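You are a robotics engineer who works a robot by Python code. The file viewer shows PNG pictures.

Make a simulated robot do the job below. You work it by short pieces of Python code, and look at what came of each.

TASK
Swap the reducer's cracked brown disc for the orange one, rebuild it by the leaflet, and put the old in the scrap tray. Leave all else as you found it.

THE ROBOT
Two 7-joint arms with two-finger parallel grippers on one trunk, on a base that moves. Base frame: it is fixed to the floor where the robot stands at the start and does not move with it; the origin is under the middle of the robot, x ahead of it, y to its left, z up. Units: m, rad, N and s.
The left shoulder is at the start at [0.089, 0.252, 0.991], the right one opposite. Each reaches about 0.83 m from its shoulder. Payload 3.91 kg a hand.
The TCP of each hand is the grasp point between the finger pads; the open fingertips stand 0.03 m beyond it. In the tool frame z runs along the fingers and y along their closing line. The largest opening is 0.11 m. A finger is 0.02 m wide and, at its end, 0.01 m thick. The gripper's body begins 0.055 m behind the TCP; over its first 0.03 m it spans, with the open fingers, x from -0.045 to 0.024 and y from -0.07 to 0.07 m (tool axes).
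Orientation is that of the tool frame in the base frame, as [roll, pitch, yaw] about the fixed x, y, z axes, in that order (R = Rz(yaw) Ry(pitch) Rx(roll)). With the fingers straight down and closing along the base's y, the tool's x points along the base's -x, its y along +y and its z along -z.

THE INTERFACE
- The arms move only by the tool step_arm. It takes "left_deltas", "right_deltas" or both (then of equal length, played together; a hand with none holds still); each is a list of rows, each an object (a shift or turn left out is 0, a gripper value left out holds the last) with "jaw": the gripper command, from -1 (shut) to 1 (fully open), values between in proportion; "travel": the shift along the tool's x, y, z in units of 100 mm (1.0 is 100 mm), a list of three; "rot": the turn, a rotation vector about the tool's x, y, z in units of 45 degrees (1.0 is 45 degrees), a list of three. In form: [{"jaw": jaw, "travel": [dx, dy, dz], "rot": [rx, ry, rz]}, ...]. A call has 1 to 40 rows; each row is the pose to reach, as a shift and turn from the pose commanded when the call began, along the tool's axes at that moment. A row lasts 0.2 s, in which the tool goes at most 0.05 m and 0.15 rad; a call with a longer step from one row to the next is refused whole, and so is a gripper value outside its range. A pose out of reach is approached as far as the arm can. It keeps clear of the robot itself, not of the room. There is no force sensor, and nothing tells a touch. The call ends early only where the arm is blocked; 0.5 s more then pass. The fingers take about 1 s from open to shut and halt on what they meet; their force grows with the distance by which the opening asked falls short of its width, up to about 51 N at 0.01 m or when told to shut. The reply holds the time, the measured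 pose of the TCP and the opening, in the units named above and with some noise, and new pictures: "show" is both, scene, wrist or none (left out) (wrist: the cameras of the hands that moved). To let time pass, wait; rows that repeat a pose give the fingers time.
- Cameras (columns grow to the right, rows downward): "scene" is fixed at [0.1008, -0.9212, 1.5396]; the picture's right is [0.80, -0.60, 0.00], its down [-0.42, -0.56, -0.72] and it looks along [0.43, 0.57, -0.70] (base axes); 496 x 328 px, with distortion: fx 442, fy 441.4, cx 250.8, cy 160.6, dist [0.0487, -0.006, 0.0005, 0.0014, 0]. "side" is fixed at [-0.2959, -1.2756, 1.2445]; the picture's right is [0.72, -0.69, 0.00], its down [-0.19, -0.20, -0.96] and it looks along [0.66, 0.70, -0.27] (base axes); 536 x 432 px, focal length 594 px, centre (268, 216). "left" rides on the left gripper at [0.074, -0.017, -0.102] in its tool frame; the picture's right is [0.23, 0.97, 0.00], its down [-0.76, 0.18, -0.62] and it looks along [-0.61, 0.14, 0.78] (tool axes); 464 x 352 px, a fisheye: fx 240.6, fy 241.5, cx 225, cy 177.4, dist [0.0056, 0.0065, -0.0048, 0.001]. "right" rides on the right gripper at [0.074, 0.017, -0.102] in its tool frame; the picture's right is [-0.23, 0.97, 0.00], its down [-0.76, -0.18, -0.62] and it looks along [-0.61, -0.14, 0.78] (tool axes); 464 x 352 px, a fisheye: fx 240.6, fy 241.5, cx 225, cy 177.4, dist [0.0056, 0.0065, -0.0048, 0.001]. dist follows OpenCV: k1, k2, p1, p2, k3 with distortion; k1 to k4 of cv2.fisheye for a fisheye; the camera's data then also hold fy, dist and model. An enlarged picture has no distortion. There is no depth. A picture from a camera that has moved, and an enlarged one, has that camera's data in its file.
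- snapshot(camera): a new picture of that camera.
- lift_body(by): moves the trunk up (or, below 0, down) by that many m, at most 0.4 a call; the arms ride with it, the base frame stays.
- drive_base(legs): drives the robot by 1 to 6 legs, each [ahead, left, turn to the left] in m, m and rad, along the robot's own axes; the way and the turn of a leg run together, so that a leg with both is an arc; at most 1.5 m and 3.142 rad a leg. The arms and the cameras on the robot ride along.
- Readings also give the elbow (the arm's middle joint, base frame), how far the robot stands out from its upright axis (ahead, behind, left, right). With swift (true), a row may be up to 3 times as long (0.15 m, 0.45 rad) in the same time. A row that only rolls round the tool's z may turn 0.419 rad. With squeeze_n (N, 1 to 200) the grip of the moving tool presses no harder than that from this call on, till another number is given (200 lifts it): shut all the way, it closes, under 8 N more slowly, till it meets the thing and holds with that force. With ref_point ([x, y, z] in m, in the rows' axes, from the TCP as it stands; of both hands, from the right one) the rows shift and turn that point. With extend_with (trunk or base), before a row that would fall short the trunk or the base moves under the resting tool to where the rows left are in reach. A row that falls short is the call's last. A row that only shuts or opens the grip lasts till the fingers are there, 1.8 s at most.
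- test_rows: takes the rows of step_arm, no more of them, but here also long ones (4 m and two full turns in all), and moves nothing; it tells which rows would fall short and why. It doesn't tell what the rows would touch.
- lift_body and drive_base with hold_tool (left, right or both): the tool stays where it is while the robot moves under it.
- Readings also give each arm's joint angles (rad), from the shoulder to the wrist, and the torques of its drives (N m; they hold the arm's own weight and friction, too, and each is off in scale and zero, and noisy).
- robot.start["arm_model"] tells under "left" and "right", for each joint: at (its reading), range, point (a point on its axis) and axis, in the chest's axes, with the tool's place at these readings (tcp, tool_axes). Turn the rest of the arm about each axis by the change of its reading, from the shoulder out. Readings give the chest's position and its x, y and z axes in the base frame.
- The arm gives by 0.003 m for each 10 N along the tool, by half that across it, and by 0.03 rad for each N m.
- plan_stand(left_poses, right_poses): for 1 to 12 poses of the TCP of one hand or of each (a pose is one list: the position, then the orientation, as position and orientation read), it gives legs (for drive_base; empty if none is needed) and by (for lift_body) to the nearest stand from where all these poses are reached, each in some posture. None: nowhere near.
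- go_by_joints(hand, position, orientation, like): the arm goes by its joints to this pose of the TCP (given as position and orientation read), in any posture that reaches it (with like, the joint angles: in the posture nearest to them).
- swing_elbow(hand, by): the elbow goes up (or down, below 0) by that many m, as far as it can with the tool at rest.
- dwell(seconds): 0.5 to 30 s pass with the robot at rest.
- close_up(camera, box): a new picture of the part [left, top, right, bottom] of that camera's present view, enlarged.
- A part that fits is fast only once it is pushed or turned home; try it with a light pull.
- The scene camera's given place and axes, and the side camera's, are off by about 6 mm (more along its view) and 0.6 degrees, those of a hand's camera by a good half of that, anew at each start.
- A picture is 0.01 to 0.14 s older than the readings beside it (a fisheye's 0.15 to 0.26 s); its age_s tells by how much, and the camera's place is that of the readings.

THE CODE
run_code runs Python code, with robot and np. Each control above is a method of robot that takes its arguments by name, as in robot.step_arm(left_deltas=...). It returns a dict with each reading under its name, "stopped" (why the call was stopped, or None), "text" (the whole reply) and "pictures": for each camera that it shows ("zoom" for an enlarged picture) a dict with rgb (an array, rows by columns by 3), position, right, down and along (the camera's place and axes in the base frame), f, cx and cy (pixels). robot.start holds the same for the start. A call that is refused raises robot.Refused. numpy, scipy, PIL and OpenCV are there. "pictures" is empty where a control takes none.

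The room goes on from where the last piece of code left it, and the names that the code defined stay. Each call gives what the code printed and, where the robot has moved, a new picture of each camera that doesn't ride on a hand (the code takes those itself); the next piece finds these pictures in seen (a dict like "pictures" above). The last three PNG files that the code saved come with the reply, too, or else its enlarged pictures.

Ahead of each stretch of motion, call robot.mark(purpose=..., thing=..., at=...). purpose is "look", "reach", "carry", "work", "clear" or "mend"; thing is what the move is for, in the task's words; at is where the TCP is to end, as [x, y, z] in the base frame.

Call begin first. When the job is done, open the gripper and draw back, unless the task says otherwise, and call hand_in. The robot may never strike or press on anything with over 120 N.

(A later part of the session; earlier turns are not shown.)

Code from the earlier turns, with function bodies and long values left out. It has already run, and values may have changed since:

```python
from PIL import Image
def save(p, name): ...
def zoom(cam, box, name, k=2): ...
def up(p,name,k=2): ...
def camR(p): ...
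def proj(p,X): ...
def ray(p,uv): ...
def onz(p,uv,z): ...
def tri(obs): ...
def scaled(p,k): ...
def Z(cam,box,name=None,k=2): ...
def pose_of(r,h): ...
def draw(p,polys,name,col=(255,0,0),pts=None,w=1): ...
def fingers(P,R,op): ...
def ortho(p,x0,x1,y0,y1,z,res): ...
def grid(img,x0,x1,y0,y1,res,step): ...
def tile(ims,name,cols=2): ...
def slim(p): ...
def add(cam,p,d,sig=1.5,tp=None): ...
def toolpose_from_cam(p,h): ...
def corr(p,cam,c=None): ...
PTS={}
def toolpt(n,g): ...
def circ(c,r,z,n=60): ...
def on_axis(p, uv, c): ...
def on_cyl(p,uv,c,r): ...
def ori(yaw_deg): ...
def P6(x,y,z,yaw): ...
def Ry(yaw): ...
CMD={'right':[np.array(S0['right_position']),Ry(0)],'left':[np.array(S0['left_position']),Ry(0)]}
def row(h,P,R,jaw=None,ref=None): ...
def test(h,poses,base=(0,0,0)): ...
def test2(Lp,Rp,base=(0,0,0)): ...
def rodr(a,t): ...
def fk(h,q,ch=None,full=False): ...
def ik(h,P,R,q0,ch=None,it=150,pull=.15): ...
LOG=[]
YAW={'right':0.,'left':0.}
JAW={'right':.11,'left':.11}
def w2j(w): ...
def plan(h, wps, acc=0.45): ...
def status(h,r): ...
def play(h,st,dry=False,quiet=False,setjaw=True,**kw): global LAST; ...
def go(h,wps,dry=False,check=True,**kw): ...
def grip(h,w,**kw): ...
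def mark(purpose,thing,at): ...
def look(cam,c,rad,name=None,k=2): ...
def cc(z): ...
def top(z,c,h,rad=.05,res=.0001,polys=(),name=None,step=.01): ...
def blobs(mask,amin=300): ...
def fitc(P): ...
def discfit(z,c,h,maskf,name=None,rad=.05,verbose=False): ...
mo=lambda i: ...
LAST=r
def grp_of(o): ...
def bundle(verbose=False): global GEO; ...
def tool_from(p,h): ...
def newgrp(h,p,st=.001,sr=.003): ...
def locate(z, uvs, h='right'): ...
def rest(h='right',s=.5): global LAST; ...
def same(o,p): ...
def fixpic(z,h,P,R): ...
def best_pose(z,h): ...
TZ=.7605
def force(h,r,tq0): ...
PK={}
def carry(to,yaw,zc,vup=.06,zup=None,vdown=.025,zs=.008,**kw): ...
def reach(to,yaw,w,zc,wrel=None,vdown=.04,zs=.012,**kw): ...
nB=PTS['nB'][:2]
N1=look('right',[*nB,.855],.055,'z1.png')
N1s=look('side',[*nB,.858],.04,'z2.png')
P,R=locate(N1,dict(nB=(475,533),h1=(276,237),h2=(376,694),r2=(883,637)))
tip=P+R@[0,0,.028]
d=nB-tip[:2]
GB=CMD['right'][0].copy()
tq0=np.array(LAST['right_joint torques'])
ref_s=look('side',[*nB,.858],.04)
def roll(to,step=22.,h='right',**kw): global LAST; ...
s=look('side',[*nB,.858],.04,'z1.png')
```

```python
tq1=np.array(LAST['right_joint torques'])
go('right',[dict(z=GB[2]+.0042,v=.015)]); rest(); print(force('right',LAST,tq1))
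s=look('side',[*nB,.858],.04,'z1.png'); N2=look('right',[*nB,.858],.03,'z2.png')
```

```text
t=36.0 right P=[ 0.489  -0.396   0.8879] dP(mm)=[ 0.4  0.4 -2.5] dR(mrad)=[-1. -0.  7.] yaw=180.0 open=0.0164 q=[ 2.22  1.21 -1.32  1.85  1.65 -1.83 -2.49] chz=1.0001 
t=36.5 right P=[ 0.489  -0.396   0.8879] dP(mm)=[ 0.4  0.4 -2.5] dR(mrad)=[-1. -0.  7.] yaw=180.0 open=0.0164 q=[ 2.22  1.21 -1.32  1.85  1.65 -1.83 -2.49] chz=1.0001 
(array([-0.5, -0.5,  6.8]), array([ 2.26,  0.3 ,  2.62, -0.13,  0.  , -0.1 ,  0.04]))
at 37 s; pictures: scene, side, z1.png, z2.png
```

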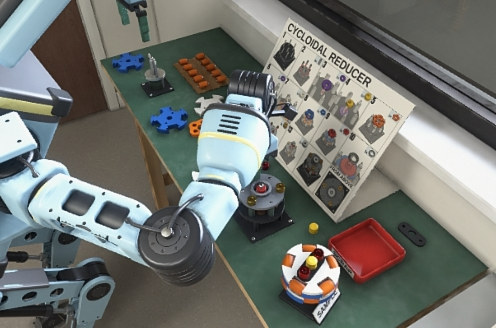

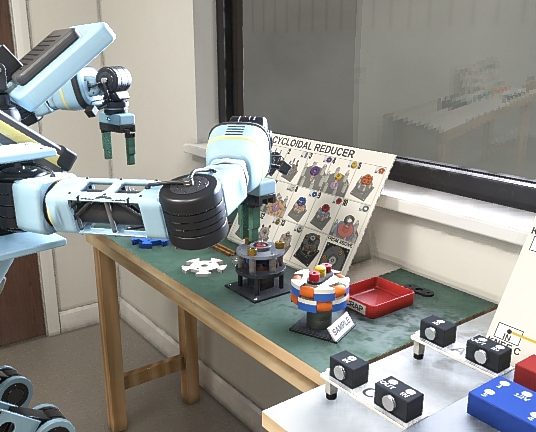

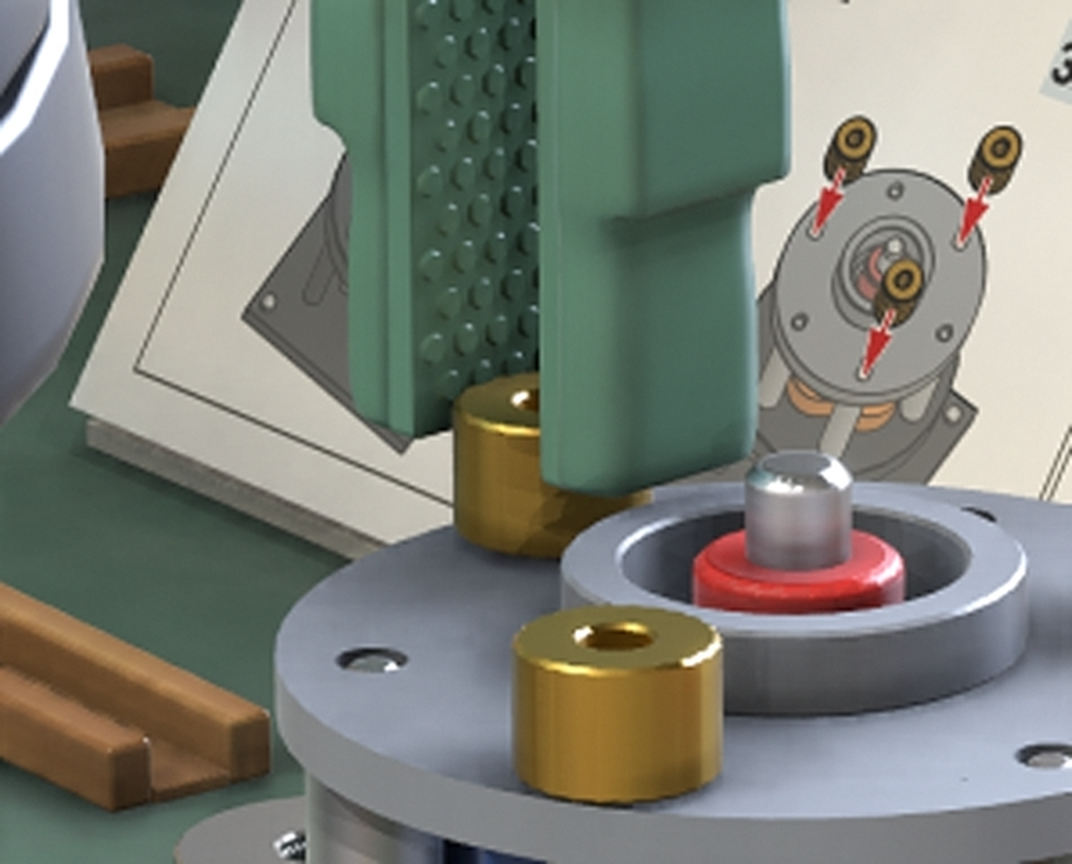

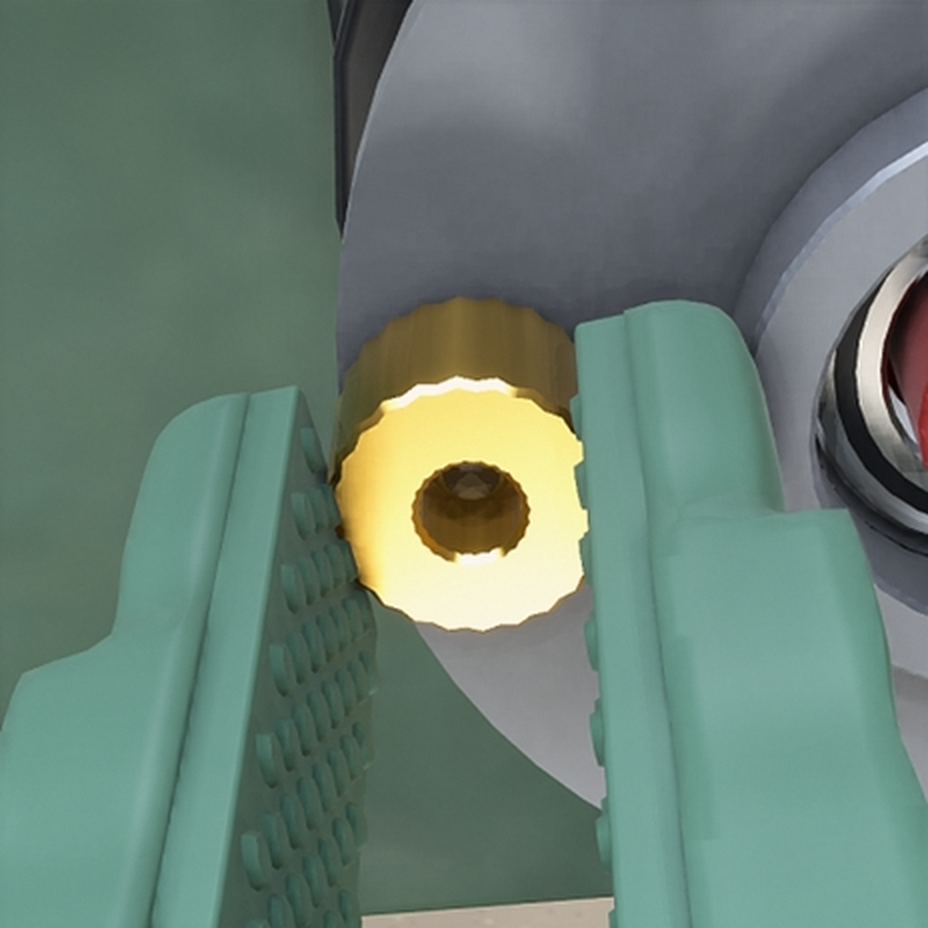

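```python
TURN={'B':180}
def stroke_off(name,G,rise,y0=-125,y1=200,pre=.0015):
    mark('work','brass nut of the reducer',G+[0,0,rise+pre])
    go('right',[dict(z=G[2]+rise,v=.03)],quiet=True,check=False)
    grip('right',.028,quiet=True); roll(y0); grip('right',0,squeeze_n=30)
    za=LAST['right_position'][2]
    go('right',[dict(z=G[2]+rise+pre,v=.03)],quiet=True,check=False)
    roll(y1); TURN[name]+=y1-y0
    print('rise by reading',round((LAST['right_position'][2]-za)*1000,1),'turned',TURN)
stroke_off('B',GB,.0002)
s=look('side',[*nB,.858],.04,'z1.png')
```

```text
t=41.7 right P=[ 0.4895 -0.3978  0.8868] dP(mm)=[ 0.9 -1.4  0.4] dR(mrad)=[ 5. -0. -5.] yaw=-125.0 open=0.0278 q=[ 2.27  1.22 -1.39  1.85  1.66 -1.79  2.83] chz=1.0017 
   tq [9.42, 0.64, 9.81, 0.19, 0.14, -0.02, -0.12]
t=42.5 right P=[ 0.4891 -0.3977  0.8867] dP(mm)=[ 0.5 -1.3  0.3] dR(mrad)=[ 2. -4.  1.] yaw=-125.0 open=0.0175 q=[ 2.27  1.22 -1.39  1.85  1.66 -1.79  2.83] chz=1.0017 
t=46.6 right P=[ 0.4882 -0.3967  0.8861] dP(mm)=[-0.4 -0.3 -1.8] dR(mrad)=[-0. -1.  4.] yaw=200.0 open=0.0174 q=[ 2.18  1.21 -1.27  1.85  1.64 -1.84 -2.84] chz=1.0017 
   tq [9.83, 1.37, 9.95, -0.02, -0.03, -0.08, -0.11]
rise by reading -0.6 turned {'B': 505}
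at 47 s; pictures: scene, side, z1.png
```

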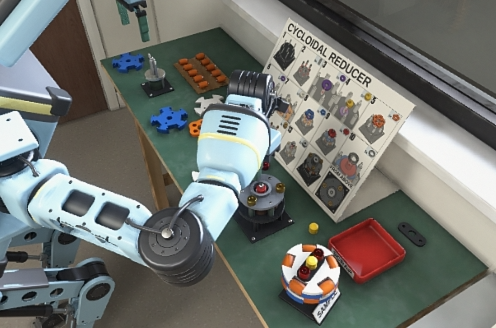

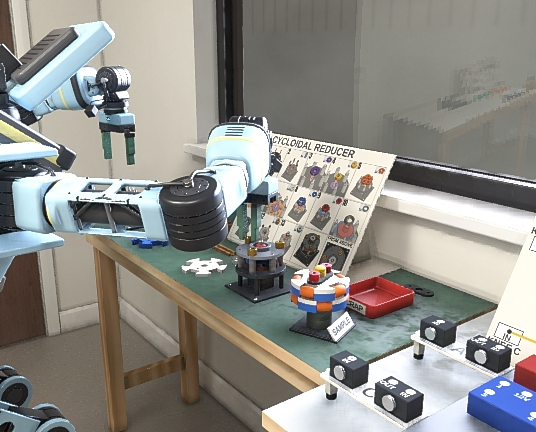

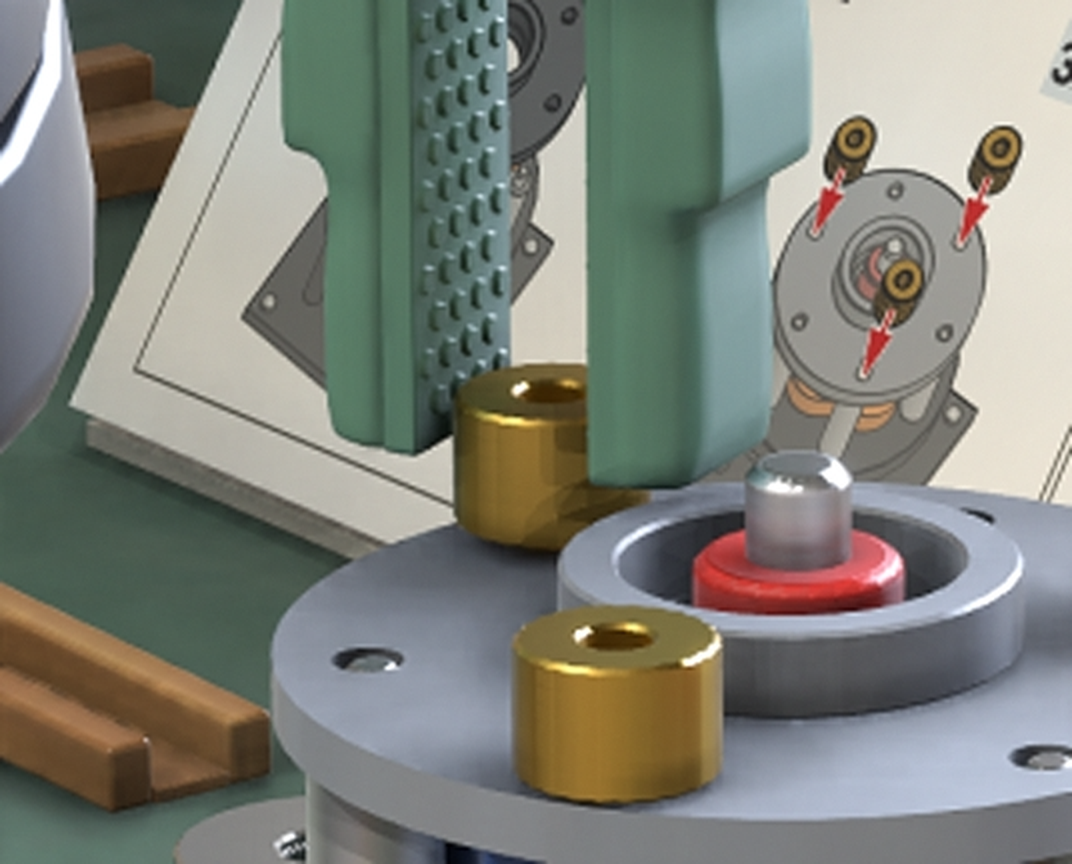

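```python
tq1=np.array(LAST['right_joint torques'])
go('right',[dict(z=GB[2]+.0045,v=.02)]); print(force('right',LAST,tq1))
s=look('side',[*nB,.858],.04,'z1.png')
```

```text
t=46.9 right P=[ 0.4883 -0.3967  0.8861] dP(mm)=[-0.3 -0.3 -4.6] dR(mrad)=[0. 4. 3.] yaw=200.0 open=0.0174 q=[ 2.18  1.21 -1.27  1.85  1.64 -1.84 -2.84] chz=1.0016 
(array([-0.1,  0.1,  8.1]), array([ 2.85, -0.04,  3.08,  0.  , -0.14, -0.16,  0.05]))
at 47 s; pictures: scene, side, z1.png
```

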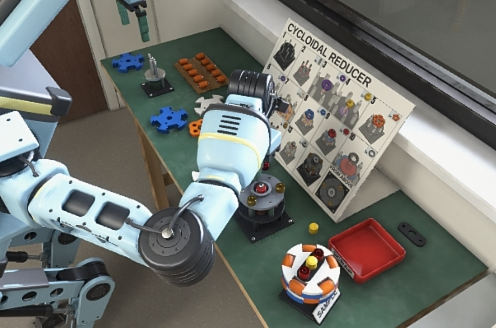

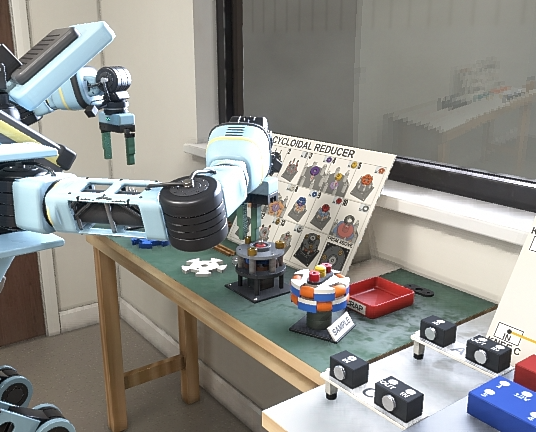

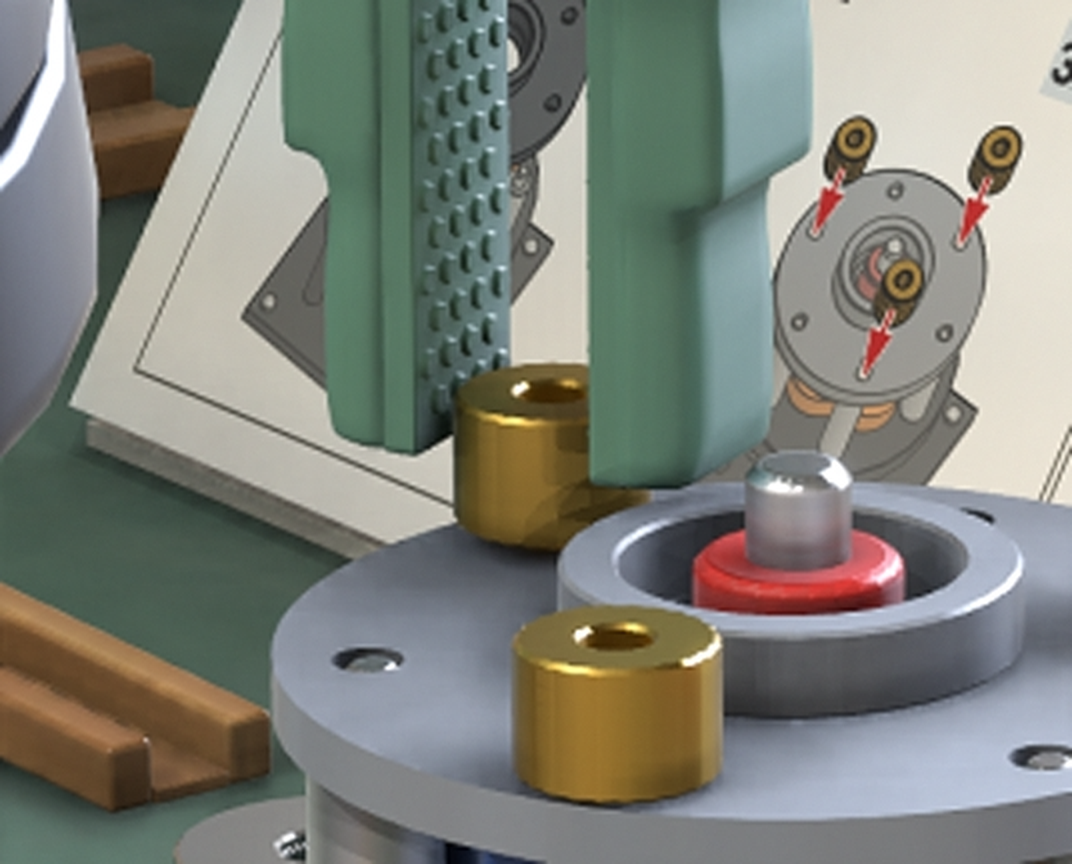

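```python
stroke_off('B',GB,.0010,pre=.003)
s=look('side',[*nB,.858],.04,'z1.png')
```

```text
t=51.6 right P=[ 0.4889 -0.3956  0.8867] dP(mm)=[ 0.3  0.8 -0.5] dR(mrad)=[ 0.  2. -1.] yaw=-125.0 open=0.0283 q=[ 2.24  1.21 -1.36  1.85  1.66 -1.8   2.83] chz=1.0023 
   tq [9.77, -0.2, 9.82, 0.03, 0.08, -0.19, -0.1]
t=52.6 right P=[ 0.4894 -0.3957  0.8868] dP(mm)=[ 0.8  0.7 -0.4] dR(mrad)=[-1.  0. -1.] yaw=-125.0 open=0.0169 q=[ 2.24  1.21 -1.36  1.85  1.66 -1.8   2.83] chz=1.0023 
t=56.6 right P=[ 0.4893 -0.3969  0.8872] dP(mm)=[ 0.7 -0.5 -3. ] dR(mrad)=[-0.  3.  2.] yaw=200.0 open=0.0169 q=[ 2.21  1.21 -1.31  1.85  1.65 -1.83 -2.84] chz=1.0026 
   tq [12.53, 0.94, 13.72, -0.59, -0.31, -0.2, -0.11]
rise by reading 0.4 turned {'B': 830}
at 57 s; pictures: scene, side, z1.png
```

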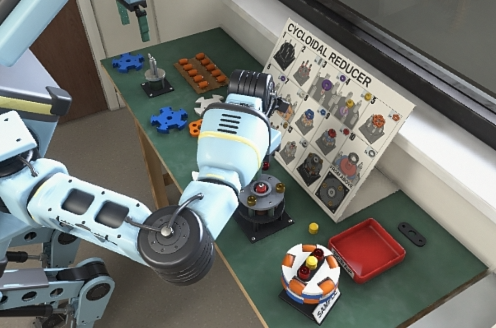

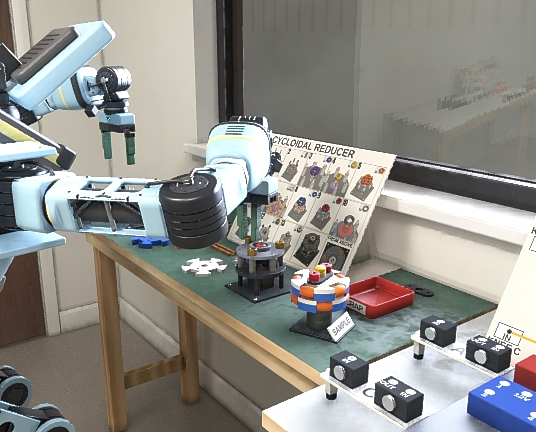

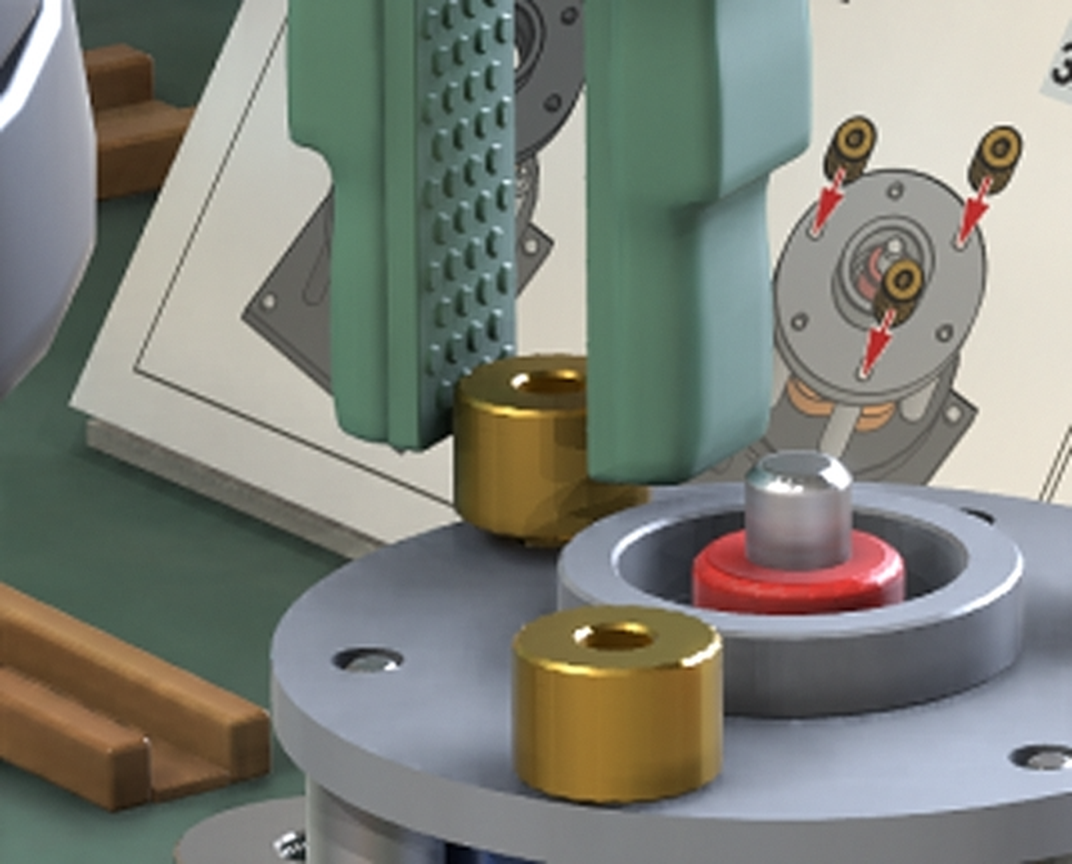

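```python
def is_free():
    return LAST['right_position'][2]-CMD['right'][0][2]>-.0015 and LAST['right_joint torques'][2]<11.8
for i in range(2):
    stroke_off('B',GB,(TURN['B']/360-.6)*.001,pre=.004)
    if is_free(): print('free'); break
s=look('side',[*nB,.858],.04,'z1.png')
```

```text
t=61.1 right P=[ 0.489  -0.3967  0.8875] dP(mm)=[ 0.4 -0.3 -0.4] dR(mrad)=[ 1.  3. -4.] yaw=-125.0 open=0.0279 q=[ 2.23  1.21 -1.35  1.85  1.66 -1.82  2.84] chz=1.0027 
   tq [9.5, 0.39, 9.7, 0.27, 0.08, -0.14, -0.06]
t=61.8 right P=[ 0.4894 -0.3969  0.8875] dP(mm)=[ 0.8 -0.5 -0.4] dR(mrad)=[-0.  1.  3.] yaw=-125.0 open=0.0176 q=[ 2.23  1.21 -1.35  1.85  1.65 -1.81  2.83] chz=1.0027 
t=66.0 right P=[ 0.4895 -0.3958  0.8896] dP(mm)=[ 0.9  0.6 -2.3] dR(mrad)=[-3.  2.  1.] yaw=200.0 open=0.0168 q=[ 2.19  1.2  -1.29  1.85  1.64 -1.84 -2.84] chz=1.0026 
   tq [11.7, 1.15, 12.57, -0.25, -0.19, -0.01, -0.1]
rise by reading 2.1 turned {'B': 1155}
t=70.6 right P=[ 0.4887 -0.3979  0.8893] dP(mm)=[ 0.1 -1.5  0.5] dR(mrad)=[-3. -0. -5.] yaw=-125.0 open=0.028 q=[ 2.26  1.21 -1.37  1.85  1.66 -1.81  2.84] chz=1.0038 
   tq [9.44, 0.62, 9.93, -0.09, 0.07, -0.16, -0.1]
t=71.3 right P=[ 0.4887 -0.3979  0.8893] dP(mm)=[ 0.1 -1.5  0.5] dR(mrad)=[-1.  0. -2.] yaw=-125.0 open=0.0175 q=[ 2.26  1.21 -1.37  1.85  1.66 -1.81  2.83] chz=1.0038 
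t=75.6 right P=[ 0.4878 -0.3962  0.8938] dP(mm)=[-0.8  0.2  1. ] dR(mrad)=[-1. -1.  2.] yaw=200.0 open=0.0169 q=[ 2.2   1.2  -1.28  1.85  1.65 -1.85 -2.84] chz=1.0018 
   tq [9.52, 0.4, 9.54, -0.01, 0.11, -0.21, -0.09]
rise by reading 4.5 turned {'B': 1480}
free
at 76 s; pictures: scene, side, z1.png
```

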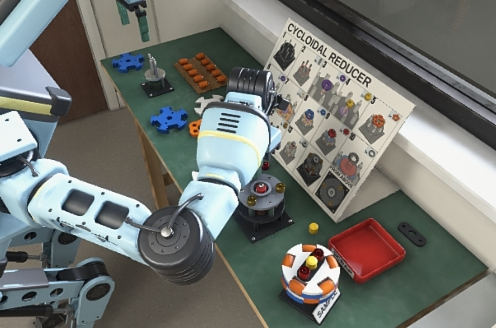

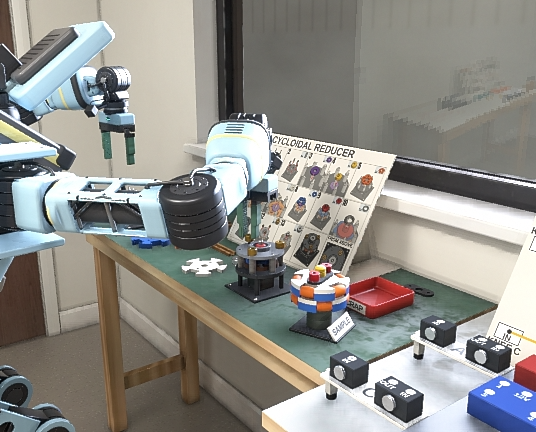

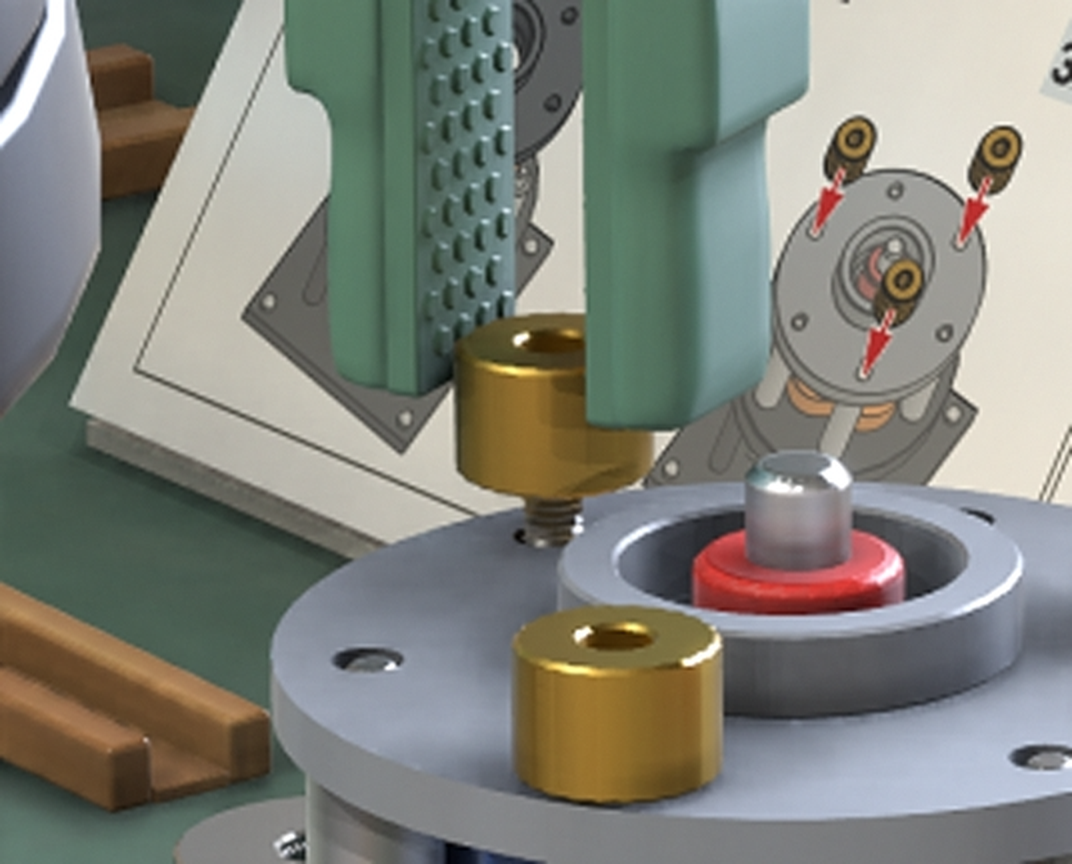

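```python
print(on_axis(cc(s),(552,341),nB),on_axis(cc(N1s),(552,404),nB))
rise=on_axis(cc(s),(552,341),nB)[1]-on_axis(cc(N1s),(552,404),nB)[1]
zb=.8478+rise; zt=CMD['right'][0][2]-(zb-TZ)-.0003
PK['B']=dict(g=GB.copy(),p=np.array([.399,-.372,zt]),pyaw=180); print(PK['B'])
mark('carry','brass nut of the reducer',PK['B']['p'])
carry(PK['B']['p'],180,.918,zup=.903)
look('side',[.399,-.372,.77],.045,'z1.png'); look('side',[.44,-.41,.85],.12,'z2.png');
```

```text
(0.0001, 0.8675) (0.0001, 0.8611)
{'g': array([ 0.4886, -0.3964,  0.8862]), 'p': array([ 0.399 , -0.372 ,  0.7988]), 'pyaw': 180}
t=77.9 right P=[ 0.3995 -0.3723  0.7992] dP(mm)=[ 0.5 -0.3  0.4] dR(mrad)=[-1. -0.  4.] yaw=180.0 open=0.0169 q=[ 1.98  1.42 -1.35  2.24  1.55 -1.6  -2.32] chz=1.0042
at 78 s; pictures: scene, side, z1.png, z2.png
```

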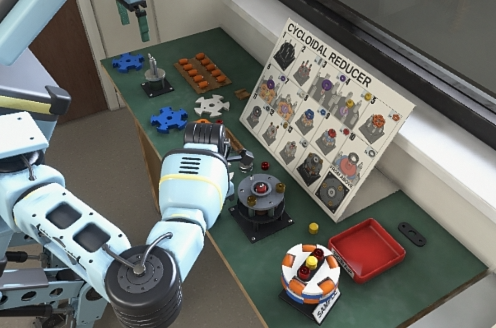

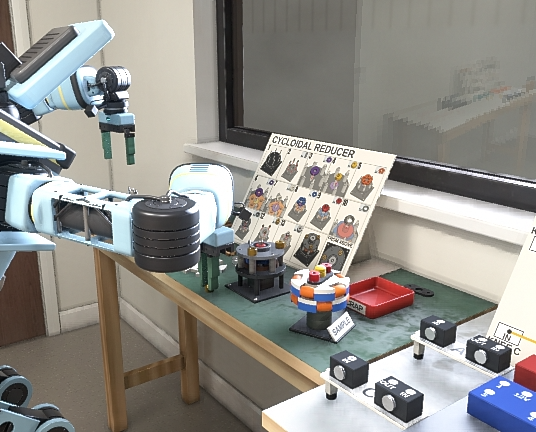

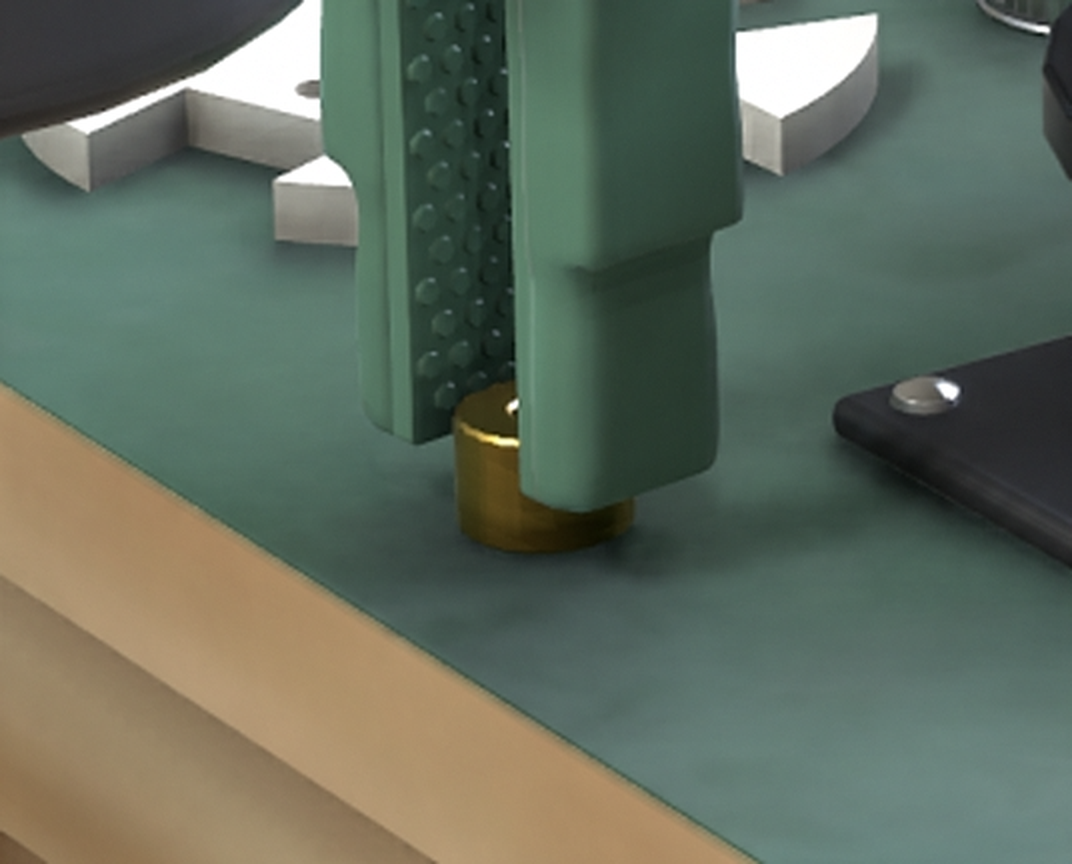

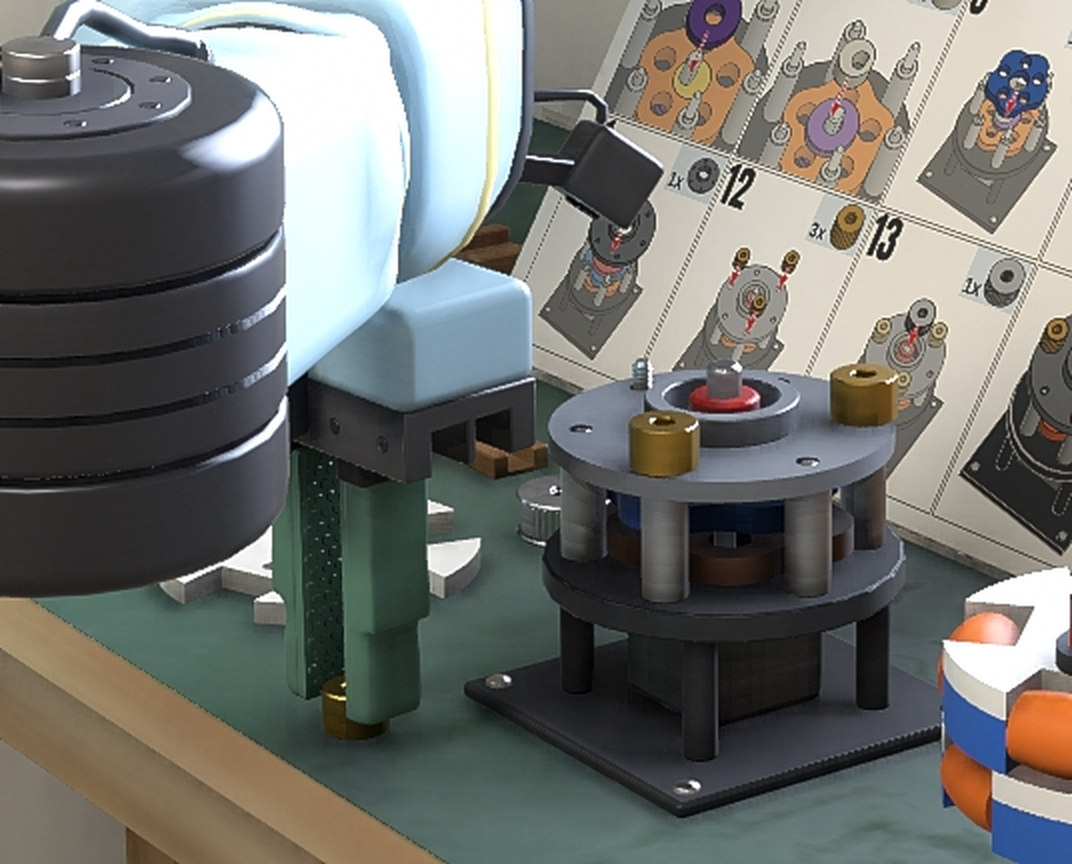

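```python
s=look('side',[.399,-.372,.77],.045); print(on_cyl(cc(s),(545,552),np.array([.399,-.372]),.009))
mark('clear','brass nut of the reducer',CMD['right'][0]+[0,0,.02])
grip('right',.030,quiet=True)
nA=PTS['nA'][:2]; nC=PTS['nC'][:2]
mark('reach','brass nut of the reducer',[*nA,.886])
go('right',[dict(z=.815,v=.1,r=.002),dict(z=.912,yaw=130,v=.15,r=.015),dict(p=[*nA,.912],yaw=25,r=.008),dict(z=.8864,yaw=13,v=.06)]); rest()
N3=look('right',[*nA,.855],.055,'z1.png'); N3s=look('side',[*nA,.858],.04,'z2.png')
```

```text
[ 0.3936 -0.3792  0.7606]
t=84.6 right P=[ 0.4475 -0.4517  0.886 ] dP(mm)=[ 0.7 -0.  -0.4] dR(mrad)=[3. 1. 3.] yaw=13.0 open=0.0298 q=[ 2.13  1.4  -1.24  1.91  1.65 -1.82  0.3 ] chz=1.0047 
t=85.1 right P=[ 0.4475 -0.4517  0.886 ] dP(mm)=[ 0.7 -0.  -0.4] dR(mrad)=[1. 0. 3.] yaw=13.0 open=0.0298 q=[ 2.13  1.4  -1.24  1.91  1.65 -1.82  0.29] chz=1.0047
at 85 s; pictures: scene, side, z1.png, z2.png
```

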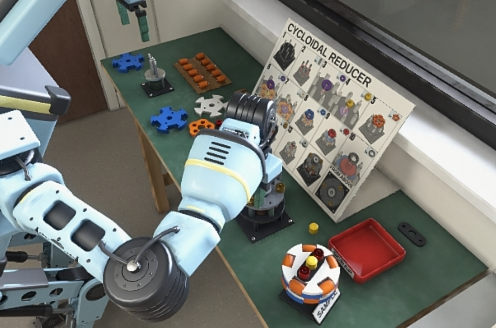

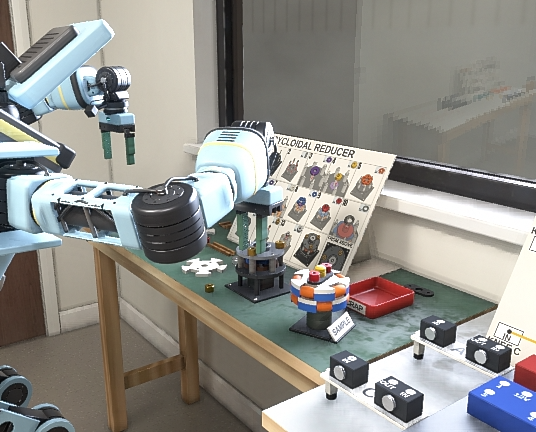

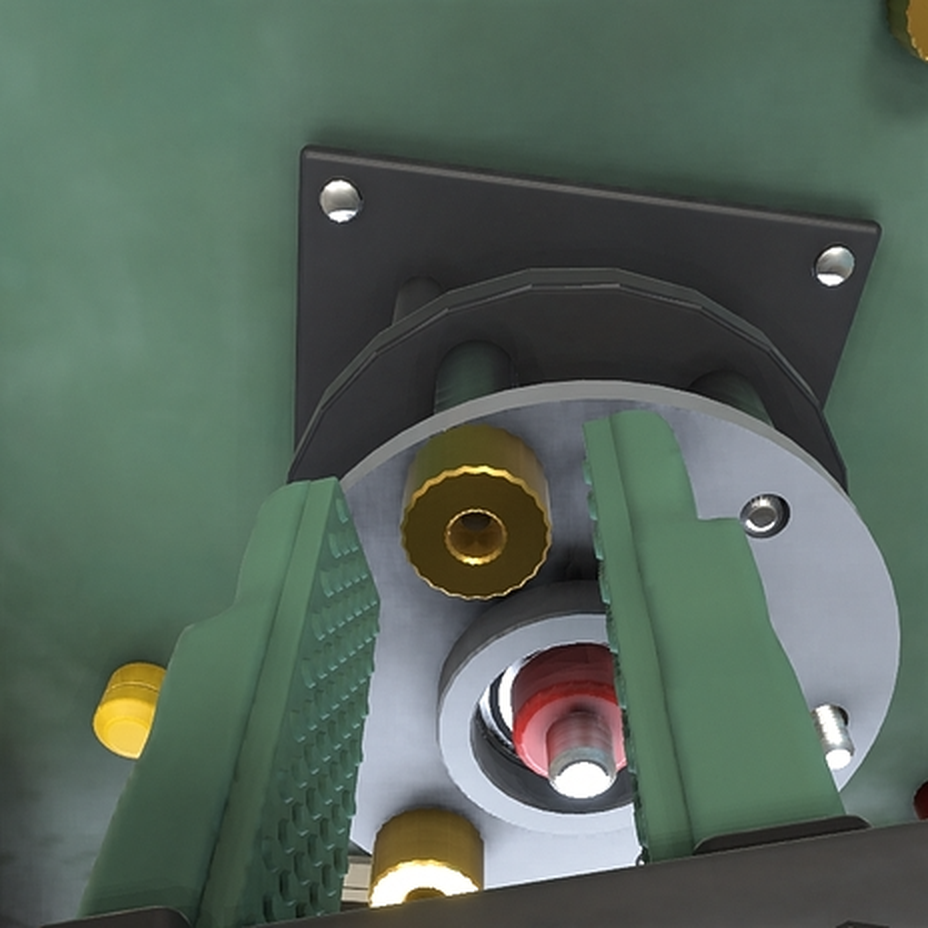

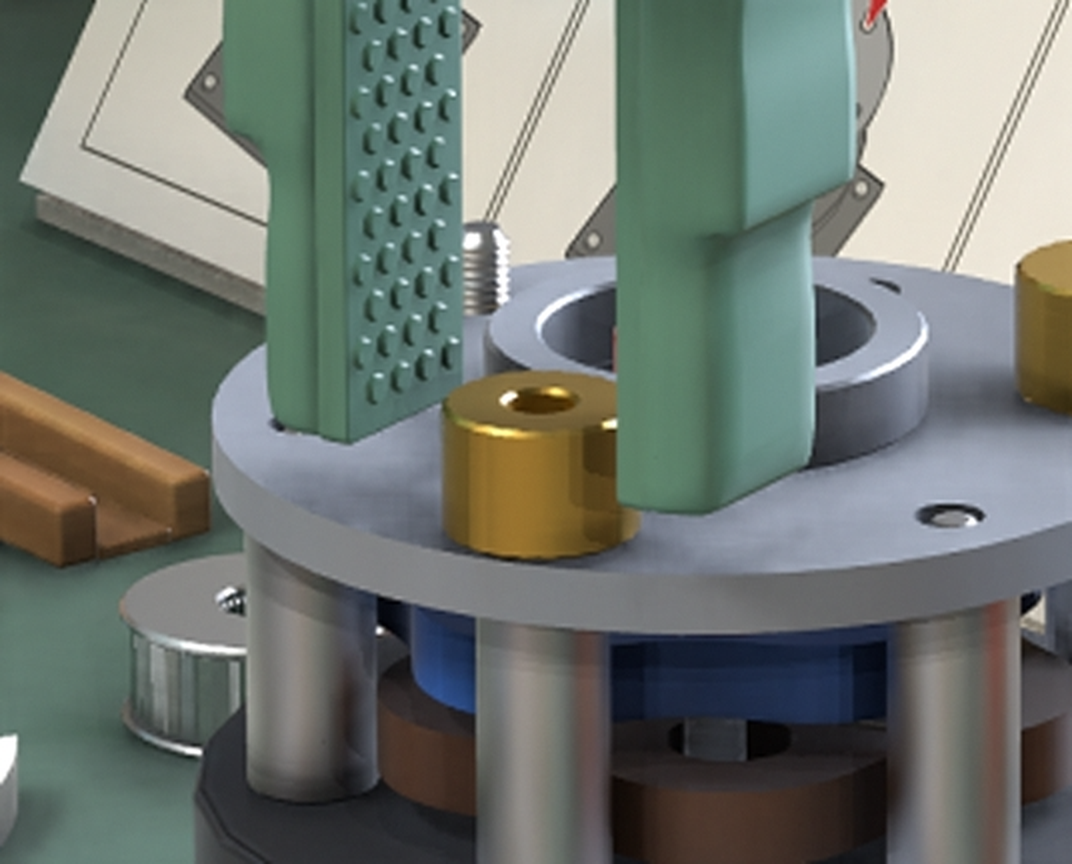

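```python
def roll_seq(y0,y1,step=22.5):
    D=y1-y0; n=int(np.ceil(abs(D)/step))+1; w=np.ones(n); w[0]=w[-1]=.5
    return list(y0+D*np.cumsum(w)/w.sum())
def raw(seq,h='right',quiet=False,**kw):
    # seq of (z, yaw, opening): pure rolls / grips about the tool's axis
    global LAST
    z0=CMD[h][0][2]; a=YAW[h]; assert len(seq)<=40
    rows=[{'travel':[0,0,float(-(z-z0)/.1)],'rot':[0,0,float(-(y-a)/45)],'jaw':w2j(w)} for z,y,w in seq]
    r=robot.step_arm(**{h+'_deltas':rows},**kw); LAST=r; LOG.append({k:v for k,v in r.items() if k!='pictures'})
    z,y,w=seq[-1]; CMD[h]=[np.r_[CMD[h][0][:2],z],Ry(y)]; YAW[h]=y; JAW[h]=w
    if not quiet or r['stopped']: status(h,r); print('   tq',r[h+'_joint torques'])
    if r['stopped']: print(r['text']); raise RuntimeError('stopped')
def regrip_turn(znew,ya,yb,dz=0,**kw):
    z=CMD['right'][0][2]; y=YAW['right']; s=np.sign(ya-y); s2=np.sign(yb-ya)
    seq=[(z,y,.028)]+[(z,v,.028) for v in roll_seq(y,ya-5*s)]+[(znew,ya,.028),(znew,ya,0)]
    raw(seq,quiet=True,**kw)
    raw([(znew+dz,ya+5*s2,0)]+[(znew+dz,v,0) for v in roll_seq(ya+5*s2,yb)])
def unscrew(name,y0,y1):
    G=CMD['right'][0].copy(); mark('work','brass nut of the reducer',G+[0,0,.007])
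    y=YAW['right']; grip('right',0,squeeze_n=30,quiet=True)
    raw([(G[2]+.0005,y+5,0)]+[(G[2]+.0005,v,0) for v in roll_seq(y+5,y1,18)]); TURN[name]=y1-y
    for i in range(3):
        regrip_turn(G[2]+TURN[name]/360*.001-.0003,y0,y1,dz=.0008); TURN[name]+=y1-y0
    regrip_turn(G[2]+TURN[name]/360*.001-.0005,y0,y1,dz=.004); TURN[name]+=y1-y0
    print(TURN,'free' if is_free() else 'NOT free'); return G
GA=unscrew('A',-132,193)
s=look('side',[*nA,.858],.04,'z1.png')
```

```text
t=88.9 right P=[ 0.4486 -0.4522  0.8871] dP(mm)=[ 1.8 -0.5  0.2] dR(mrad)=[ 1. -5.  2.] yaw=193.0 open=0.0167 q=[ 2.13  1.4  -1.24  1.91  1.65 -1.83 -2.84] chz=1.004 
   tq [7.55, 2.84, 9.65, 0.16, 0.01, -0.06, -0.06]
t=97.8 right P=[ 0.4465 -0.4524  0.888 ] dP(mm)=[-0.3 -0.7  0.6] dR(mrad)=[ 1. -5.  1.] yaw=193.0 open=0.017 q=[ 2.15  1.4  -1.25  1.92  1.65 -1.82 -2.85] chz=1.0053 
   tq [7.31, 1.25, 9.6, -0.15, 0.17, -0.14, -0.1]
t=106.5 right P=[ 0.4468 -0.4523  0.8885] dP(mm)=[-0.  -0.6  0.2] dR(mrad)=[ 1.  1. -1.] yaw=193.0 open=0.0176 q=[ 2.15  1.4  -1.26  1.91  1.66 -1.83 -2.84] chz=1.0051 
   tq [7.5, 2.01, 9.45, 0.15, 0.13, -0.1, -0.11]
t=115.2 right P=[ 0.4481 -0.4524  0.8893] dP(mm)=[ 1.3 -0.7  0.1] dR(mrad)=[ 2. -2.  3.] yaw=193.0 open=0.0181 q=[ 2.18  1.4  -1.28  1.91  1.66 -1.83 -2.85] chz=1.0033 
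   tq [7.25, 1.42, 9.38, 0.2, 0.17, -0.13, -0.08]
t=123.9 right P=[ 0.4458 -0.451   0.8918] dP(mm)=[-1.   0.7 -1.3] dR(mrad)=[-0. -6. -2.] yaw=193.0 open=0.0179 q=[ 2.21  1.4  -1.29  1.91  1.67 -1.83 -2.84] chz=1.0022 
   tq [7.55, 1.78, 9.37, 0.17, 0.2, -0.04, -0.01]
{'B': 1480, 'A': np.float64(1480.0)} free
at 124 s; pictures: scene, side, z1.png
```

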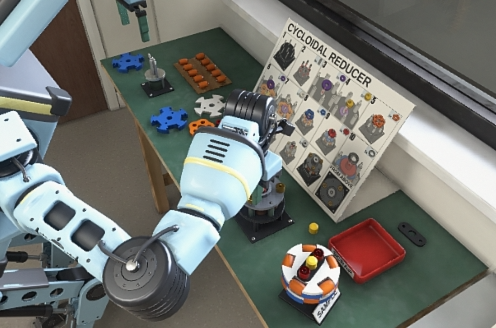

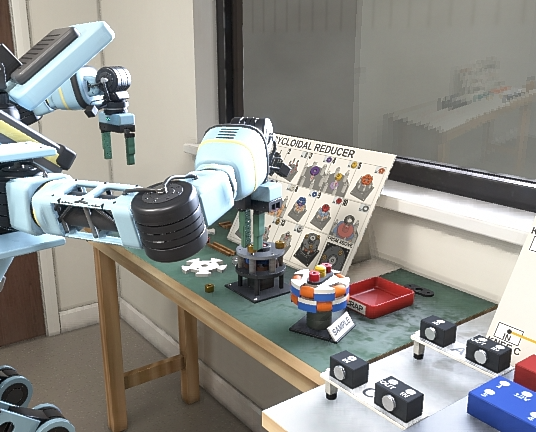

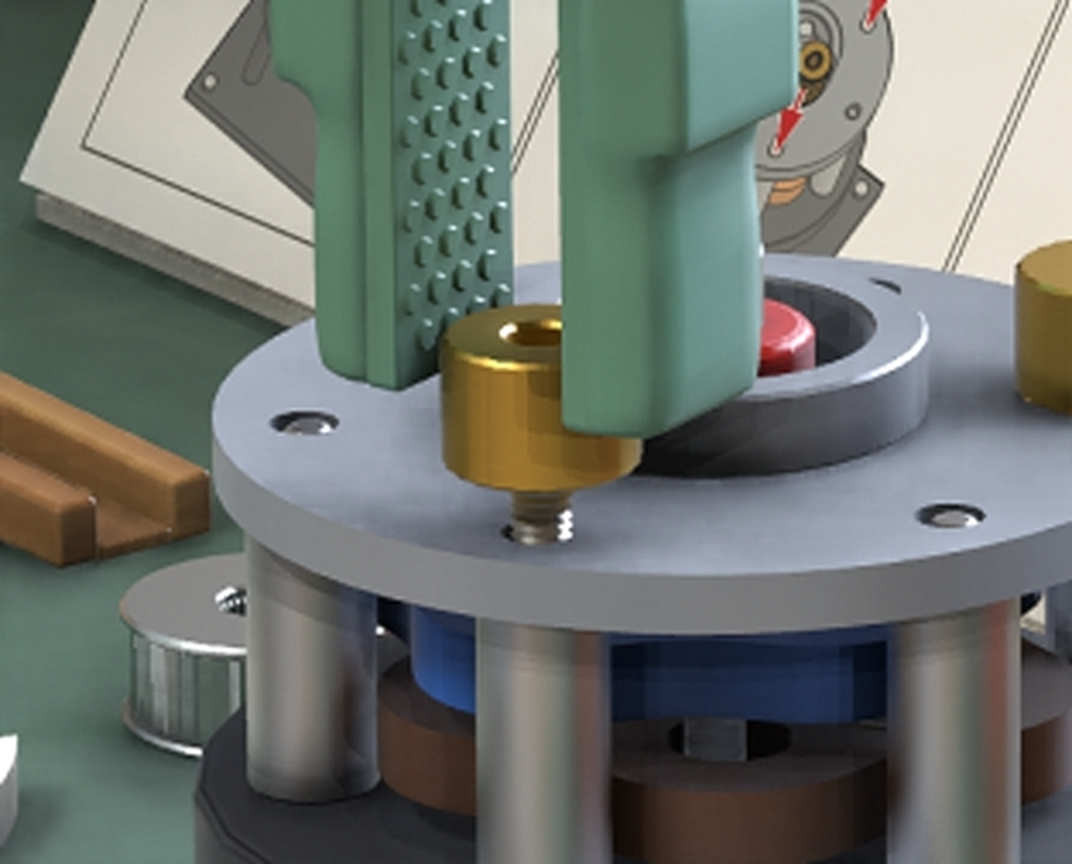

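```python
rise=on_axis(cc(s),(539,333),nA)[1]-on_axis(cc(N3s),(539,399),nA)[1]; print(rise)
zt=CMD['right'][0][2]-(.8478+rise-TZ)-.0003
PK['A']=dict(g=GA.copy(),p=np.array([.394,-.420,zt]),pyaw=180); print(PK['A'])
mark('carry','brass nut of the reducer',PK['A']['p'])
carry(PK['A']['p'],180,.915,zup=.903)
look('side',[.394,-.42,.77],.05,'z3.png')
mark('clear','brass nut of the reducer',CMD['right'][0]+[0,0,.02])
grip('right',.030,quiet=True)
mark('reach','brass nut of the reducer',[*nC,.886])
go('right',[dict(z=.815,v=.1,r=.002),dict(z=.914,yaw=135,v=.15,r=.015),dict(p=[*nC,.914],yaw=20,r=.008),dict(z=.8864,yaw=8,v=.06)]); rest()
N5=look('right',[*nC,.855],.055,'z1.png'); N5s=look('side',[*nC,.858],.04,'z2.png')
```

```text
0.006700000000000039
{'g': array([ 0.4468, -0.4517,  0.8864]), 'p': array([ 0.394 , -0.42  ,  0.7988]), 'pyaw': 180}
t=126.0 right P=[ 0.3947 -0.4206  0.7985] dP(mm)=[ 0.7 -0.6 -0.3] dR(mrad)=[-1. -2.  4.] yaw=180.0 open=0.0179 q=[ 1.99  1.54 -1.36  2.19  1.56 -1.57 -2.49] chz=1.0022 
t=133.1 right P=[ 0.5157 -0.4599  0.8858] dP(mm)=[ 0.   0.5 -0.6] dR(mrad)=[-1.  4.  4.] yaw=8.0 open=0.0297 q=[ 2.2   1.21 -1.31  1.63  1.58 -1.83  0.28] chz=1.0021 
t=133.6 right P=[ 0.5157 -0.4599  0.8858] dP(mm)=[ 0.   0.5 -0.6] dR(mrad)=[0. 4. 4.] yaw=8.0 open=0.0297 q=[ 2.2   1.21 -1.31  1.63  1.58 -1.83  0.28] chz=1.0021
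at 134 s; pictures: scene, side, z3.png, z1.png, z2.png
```

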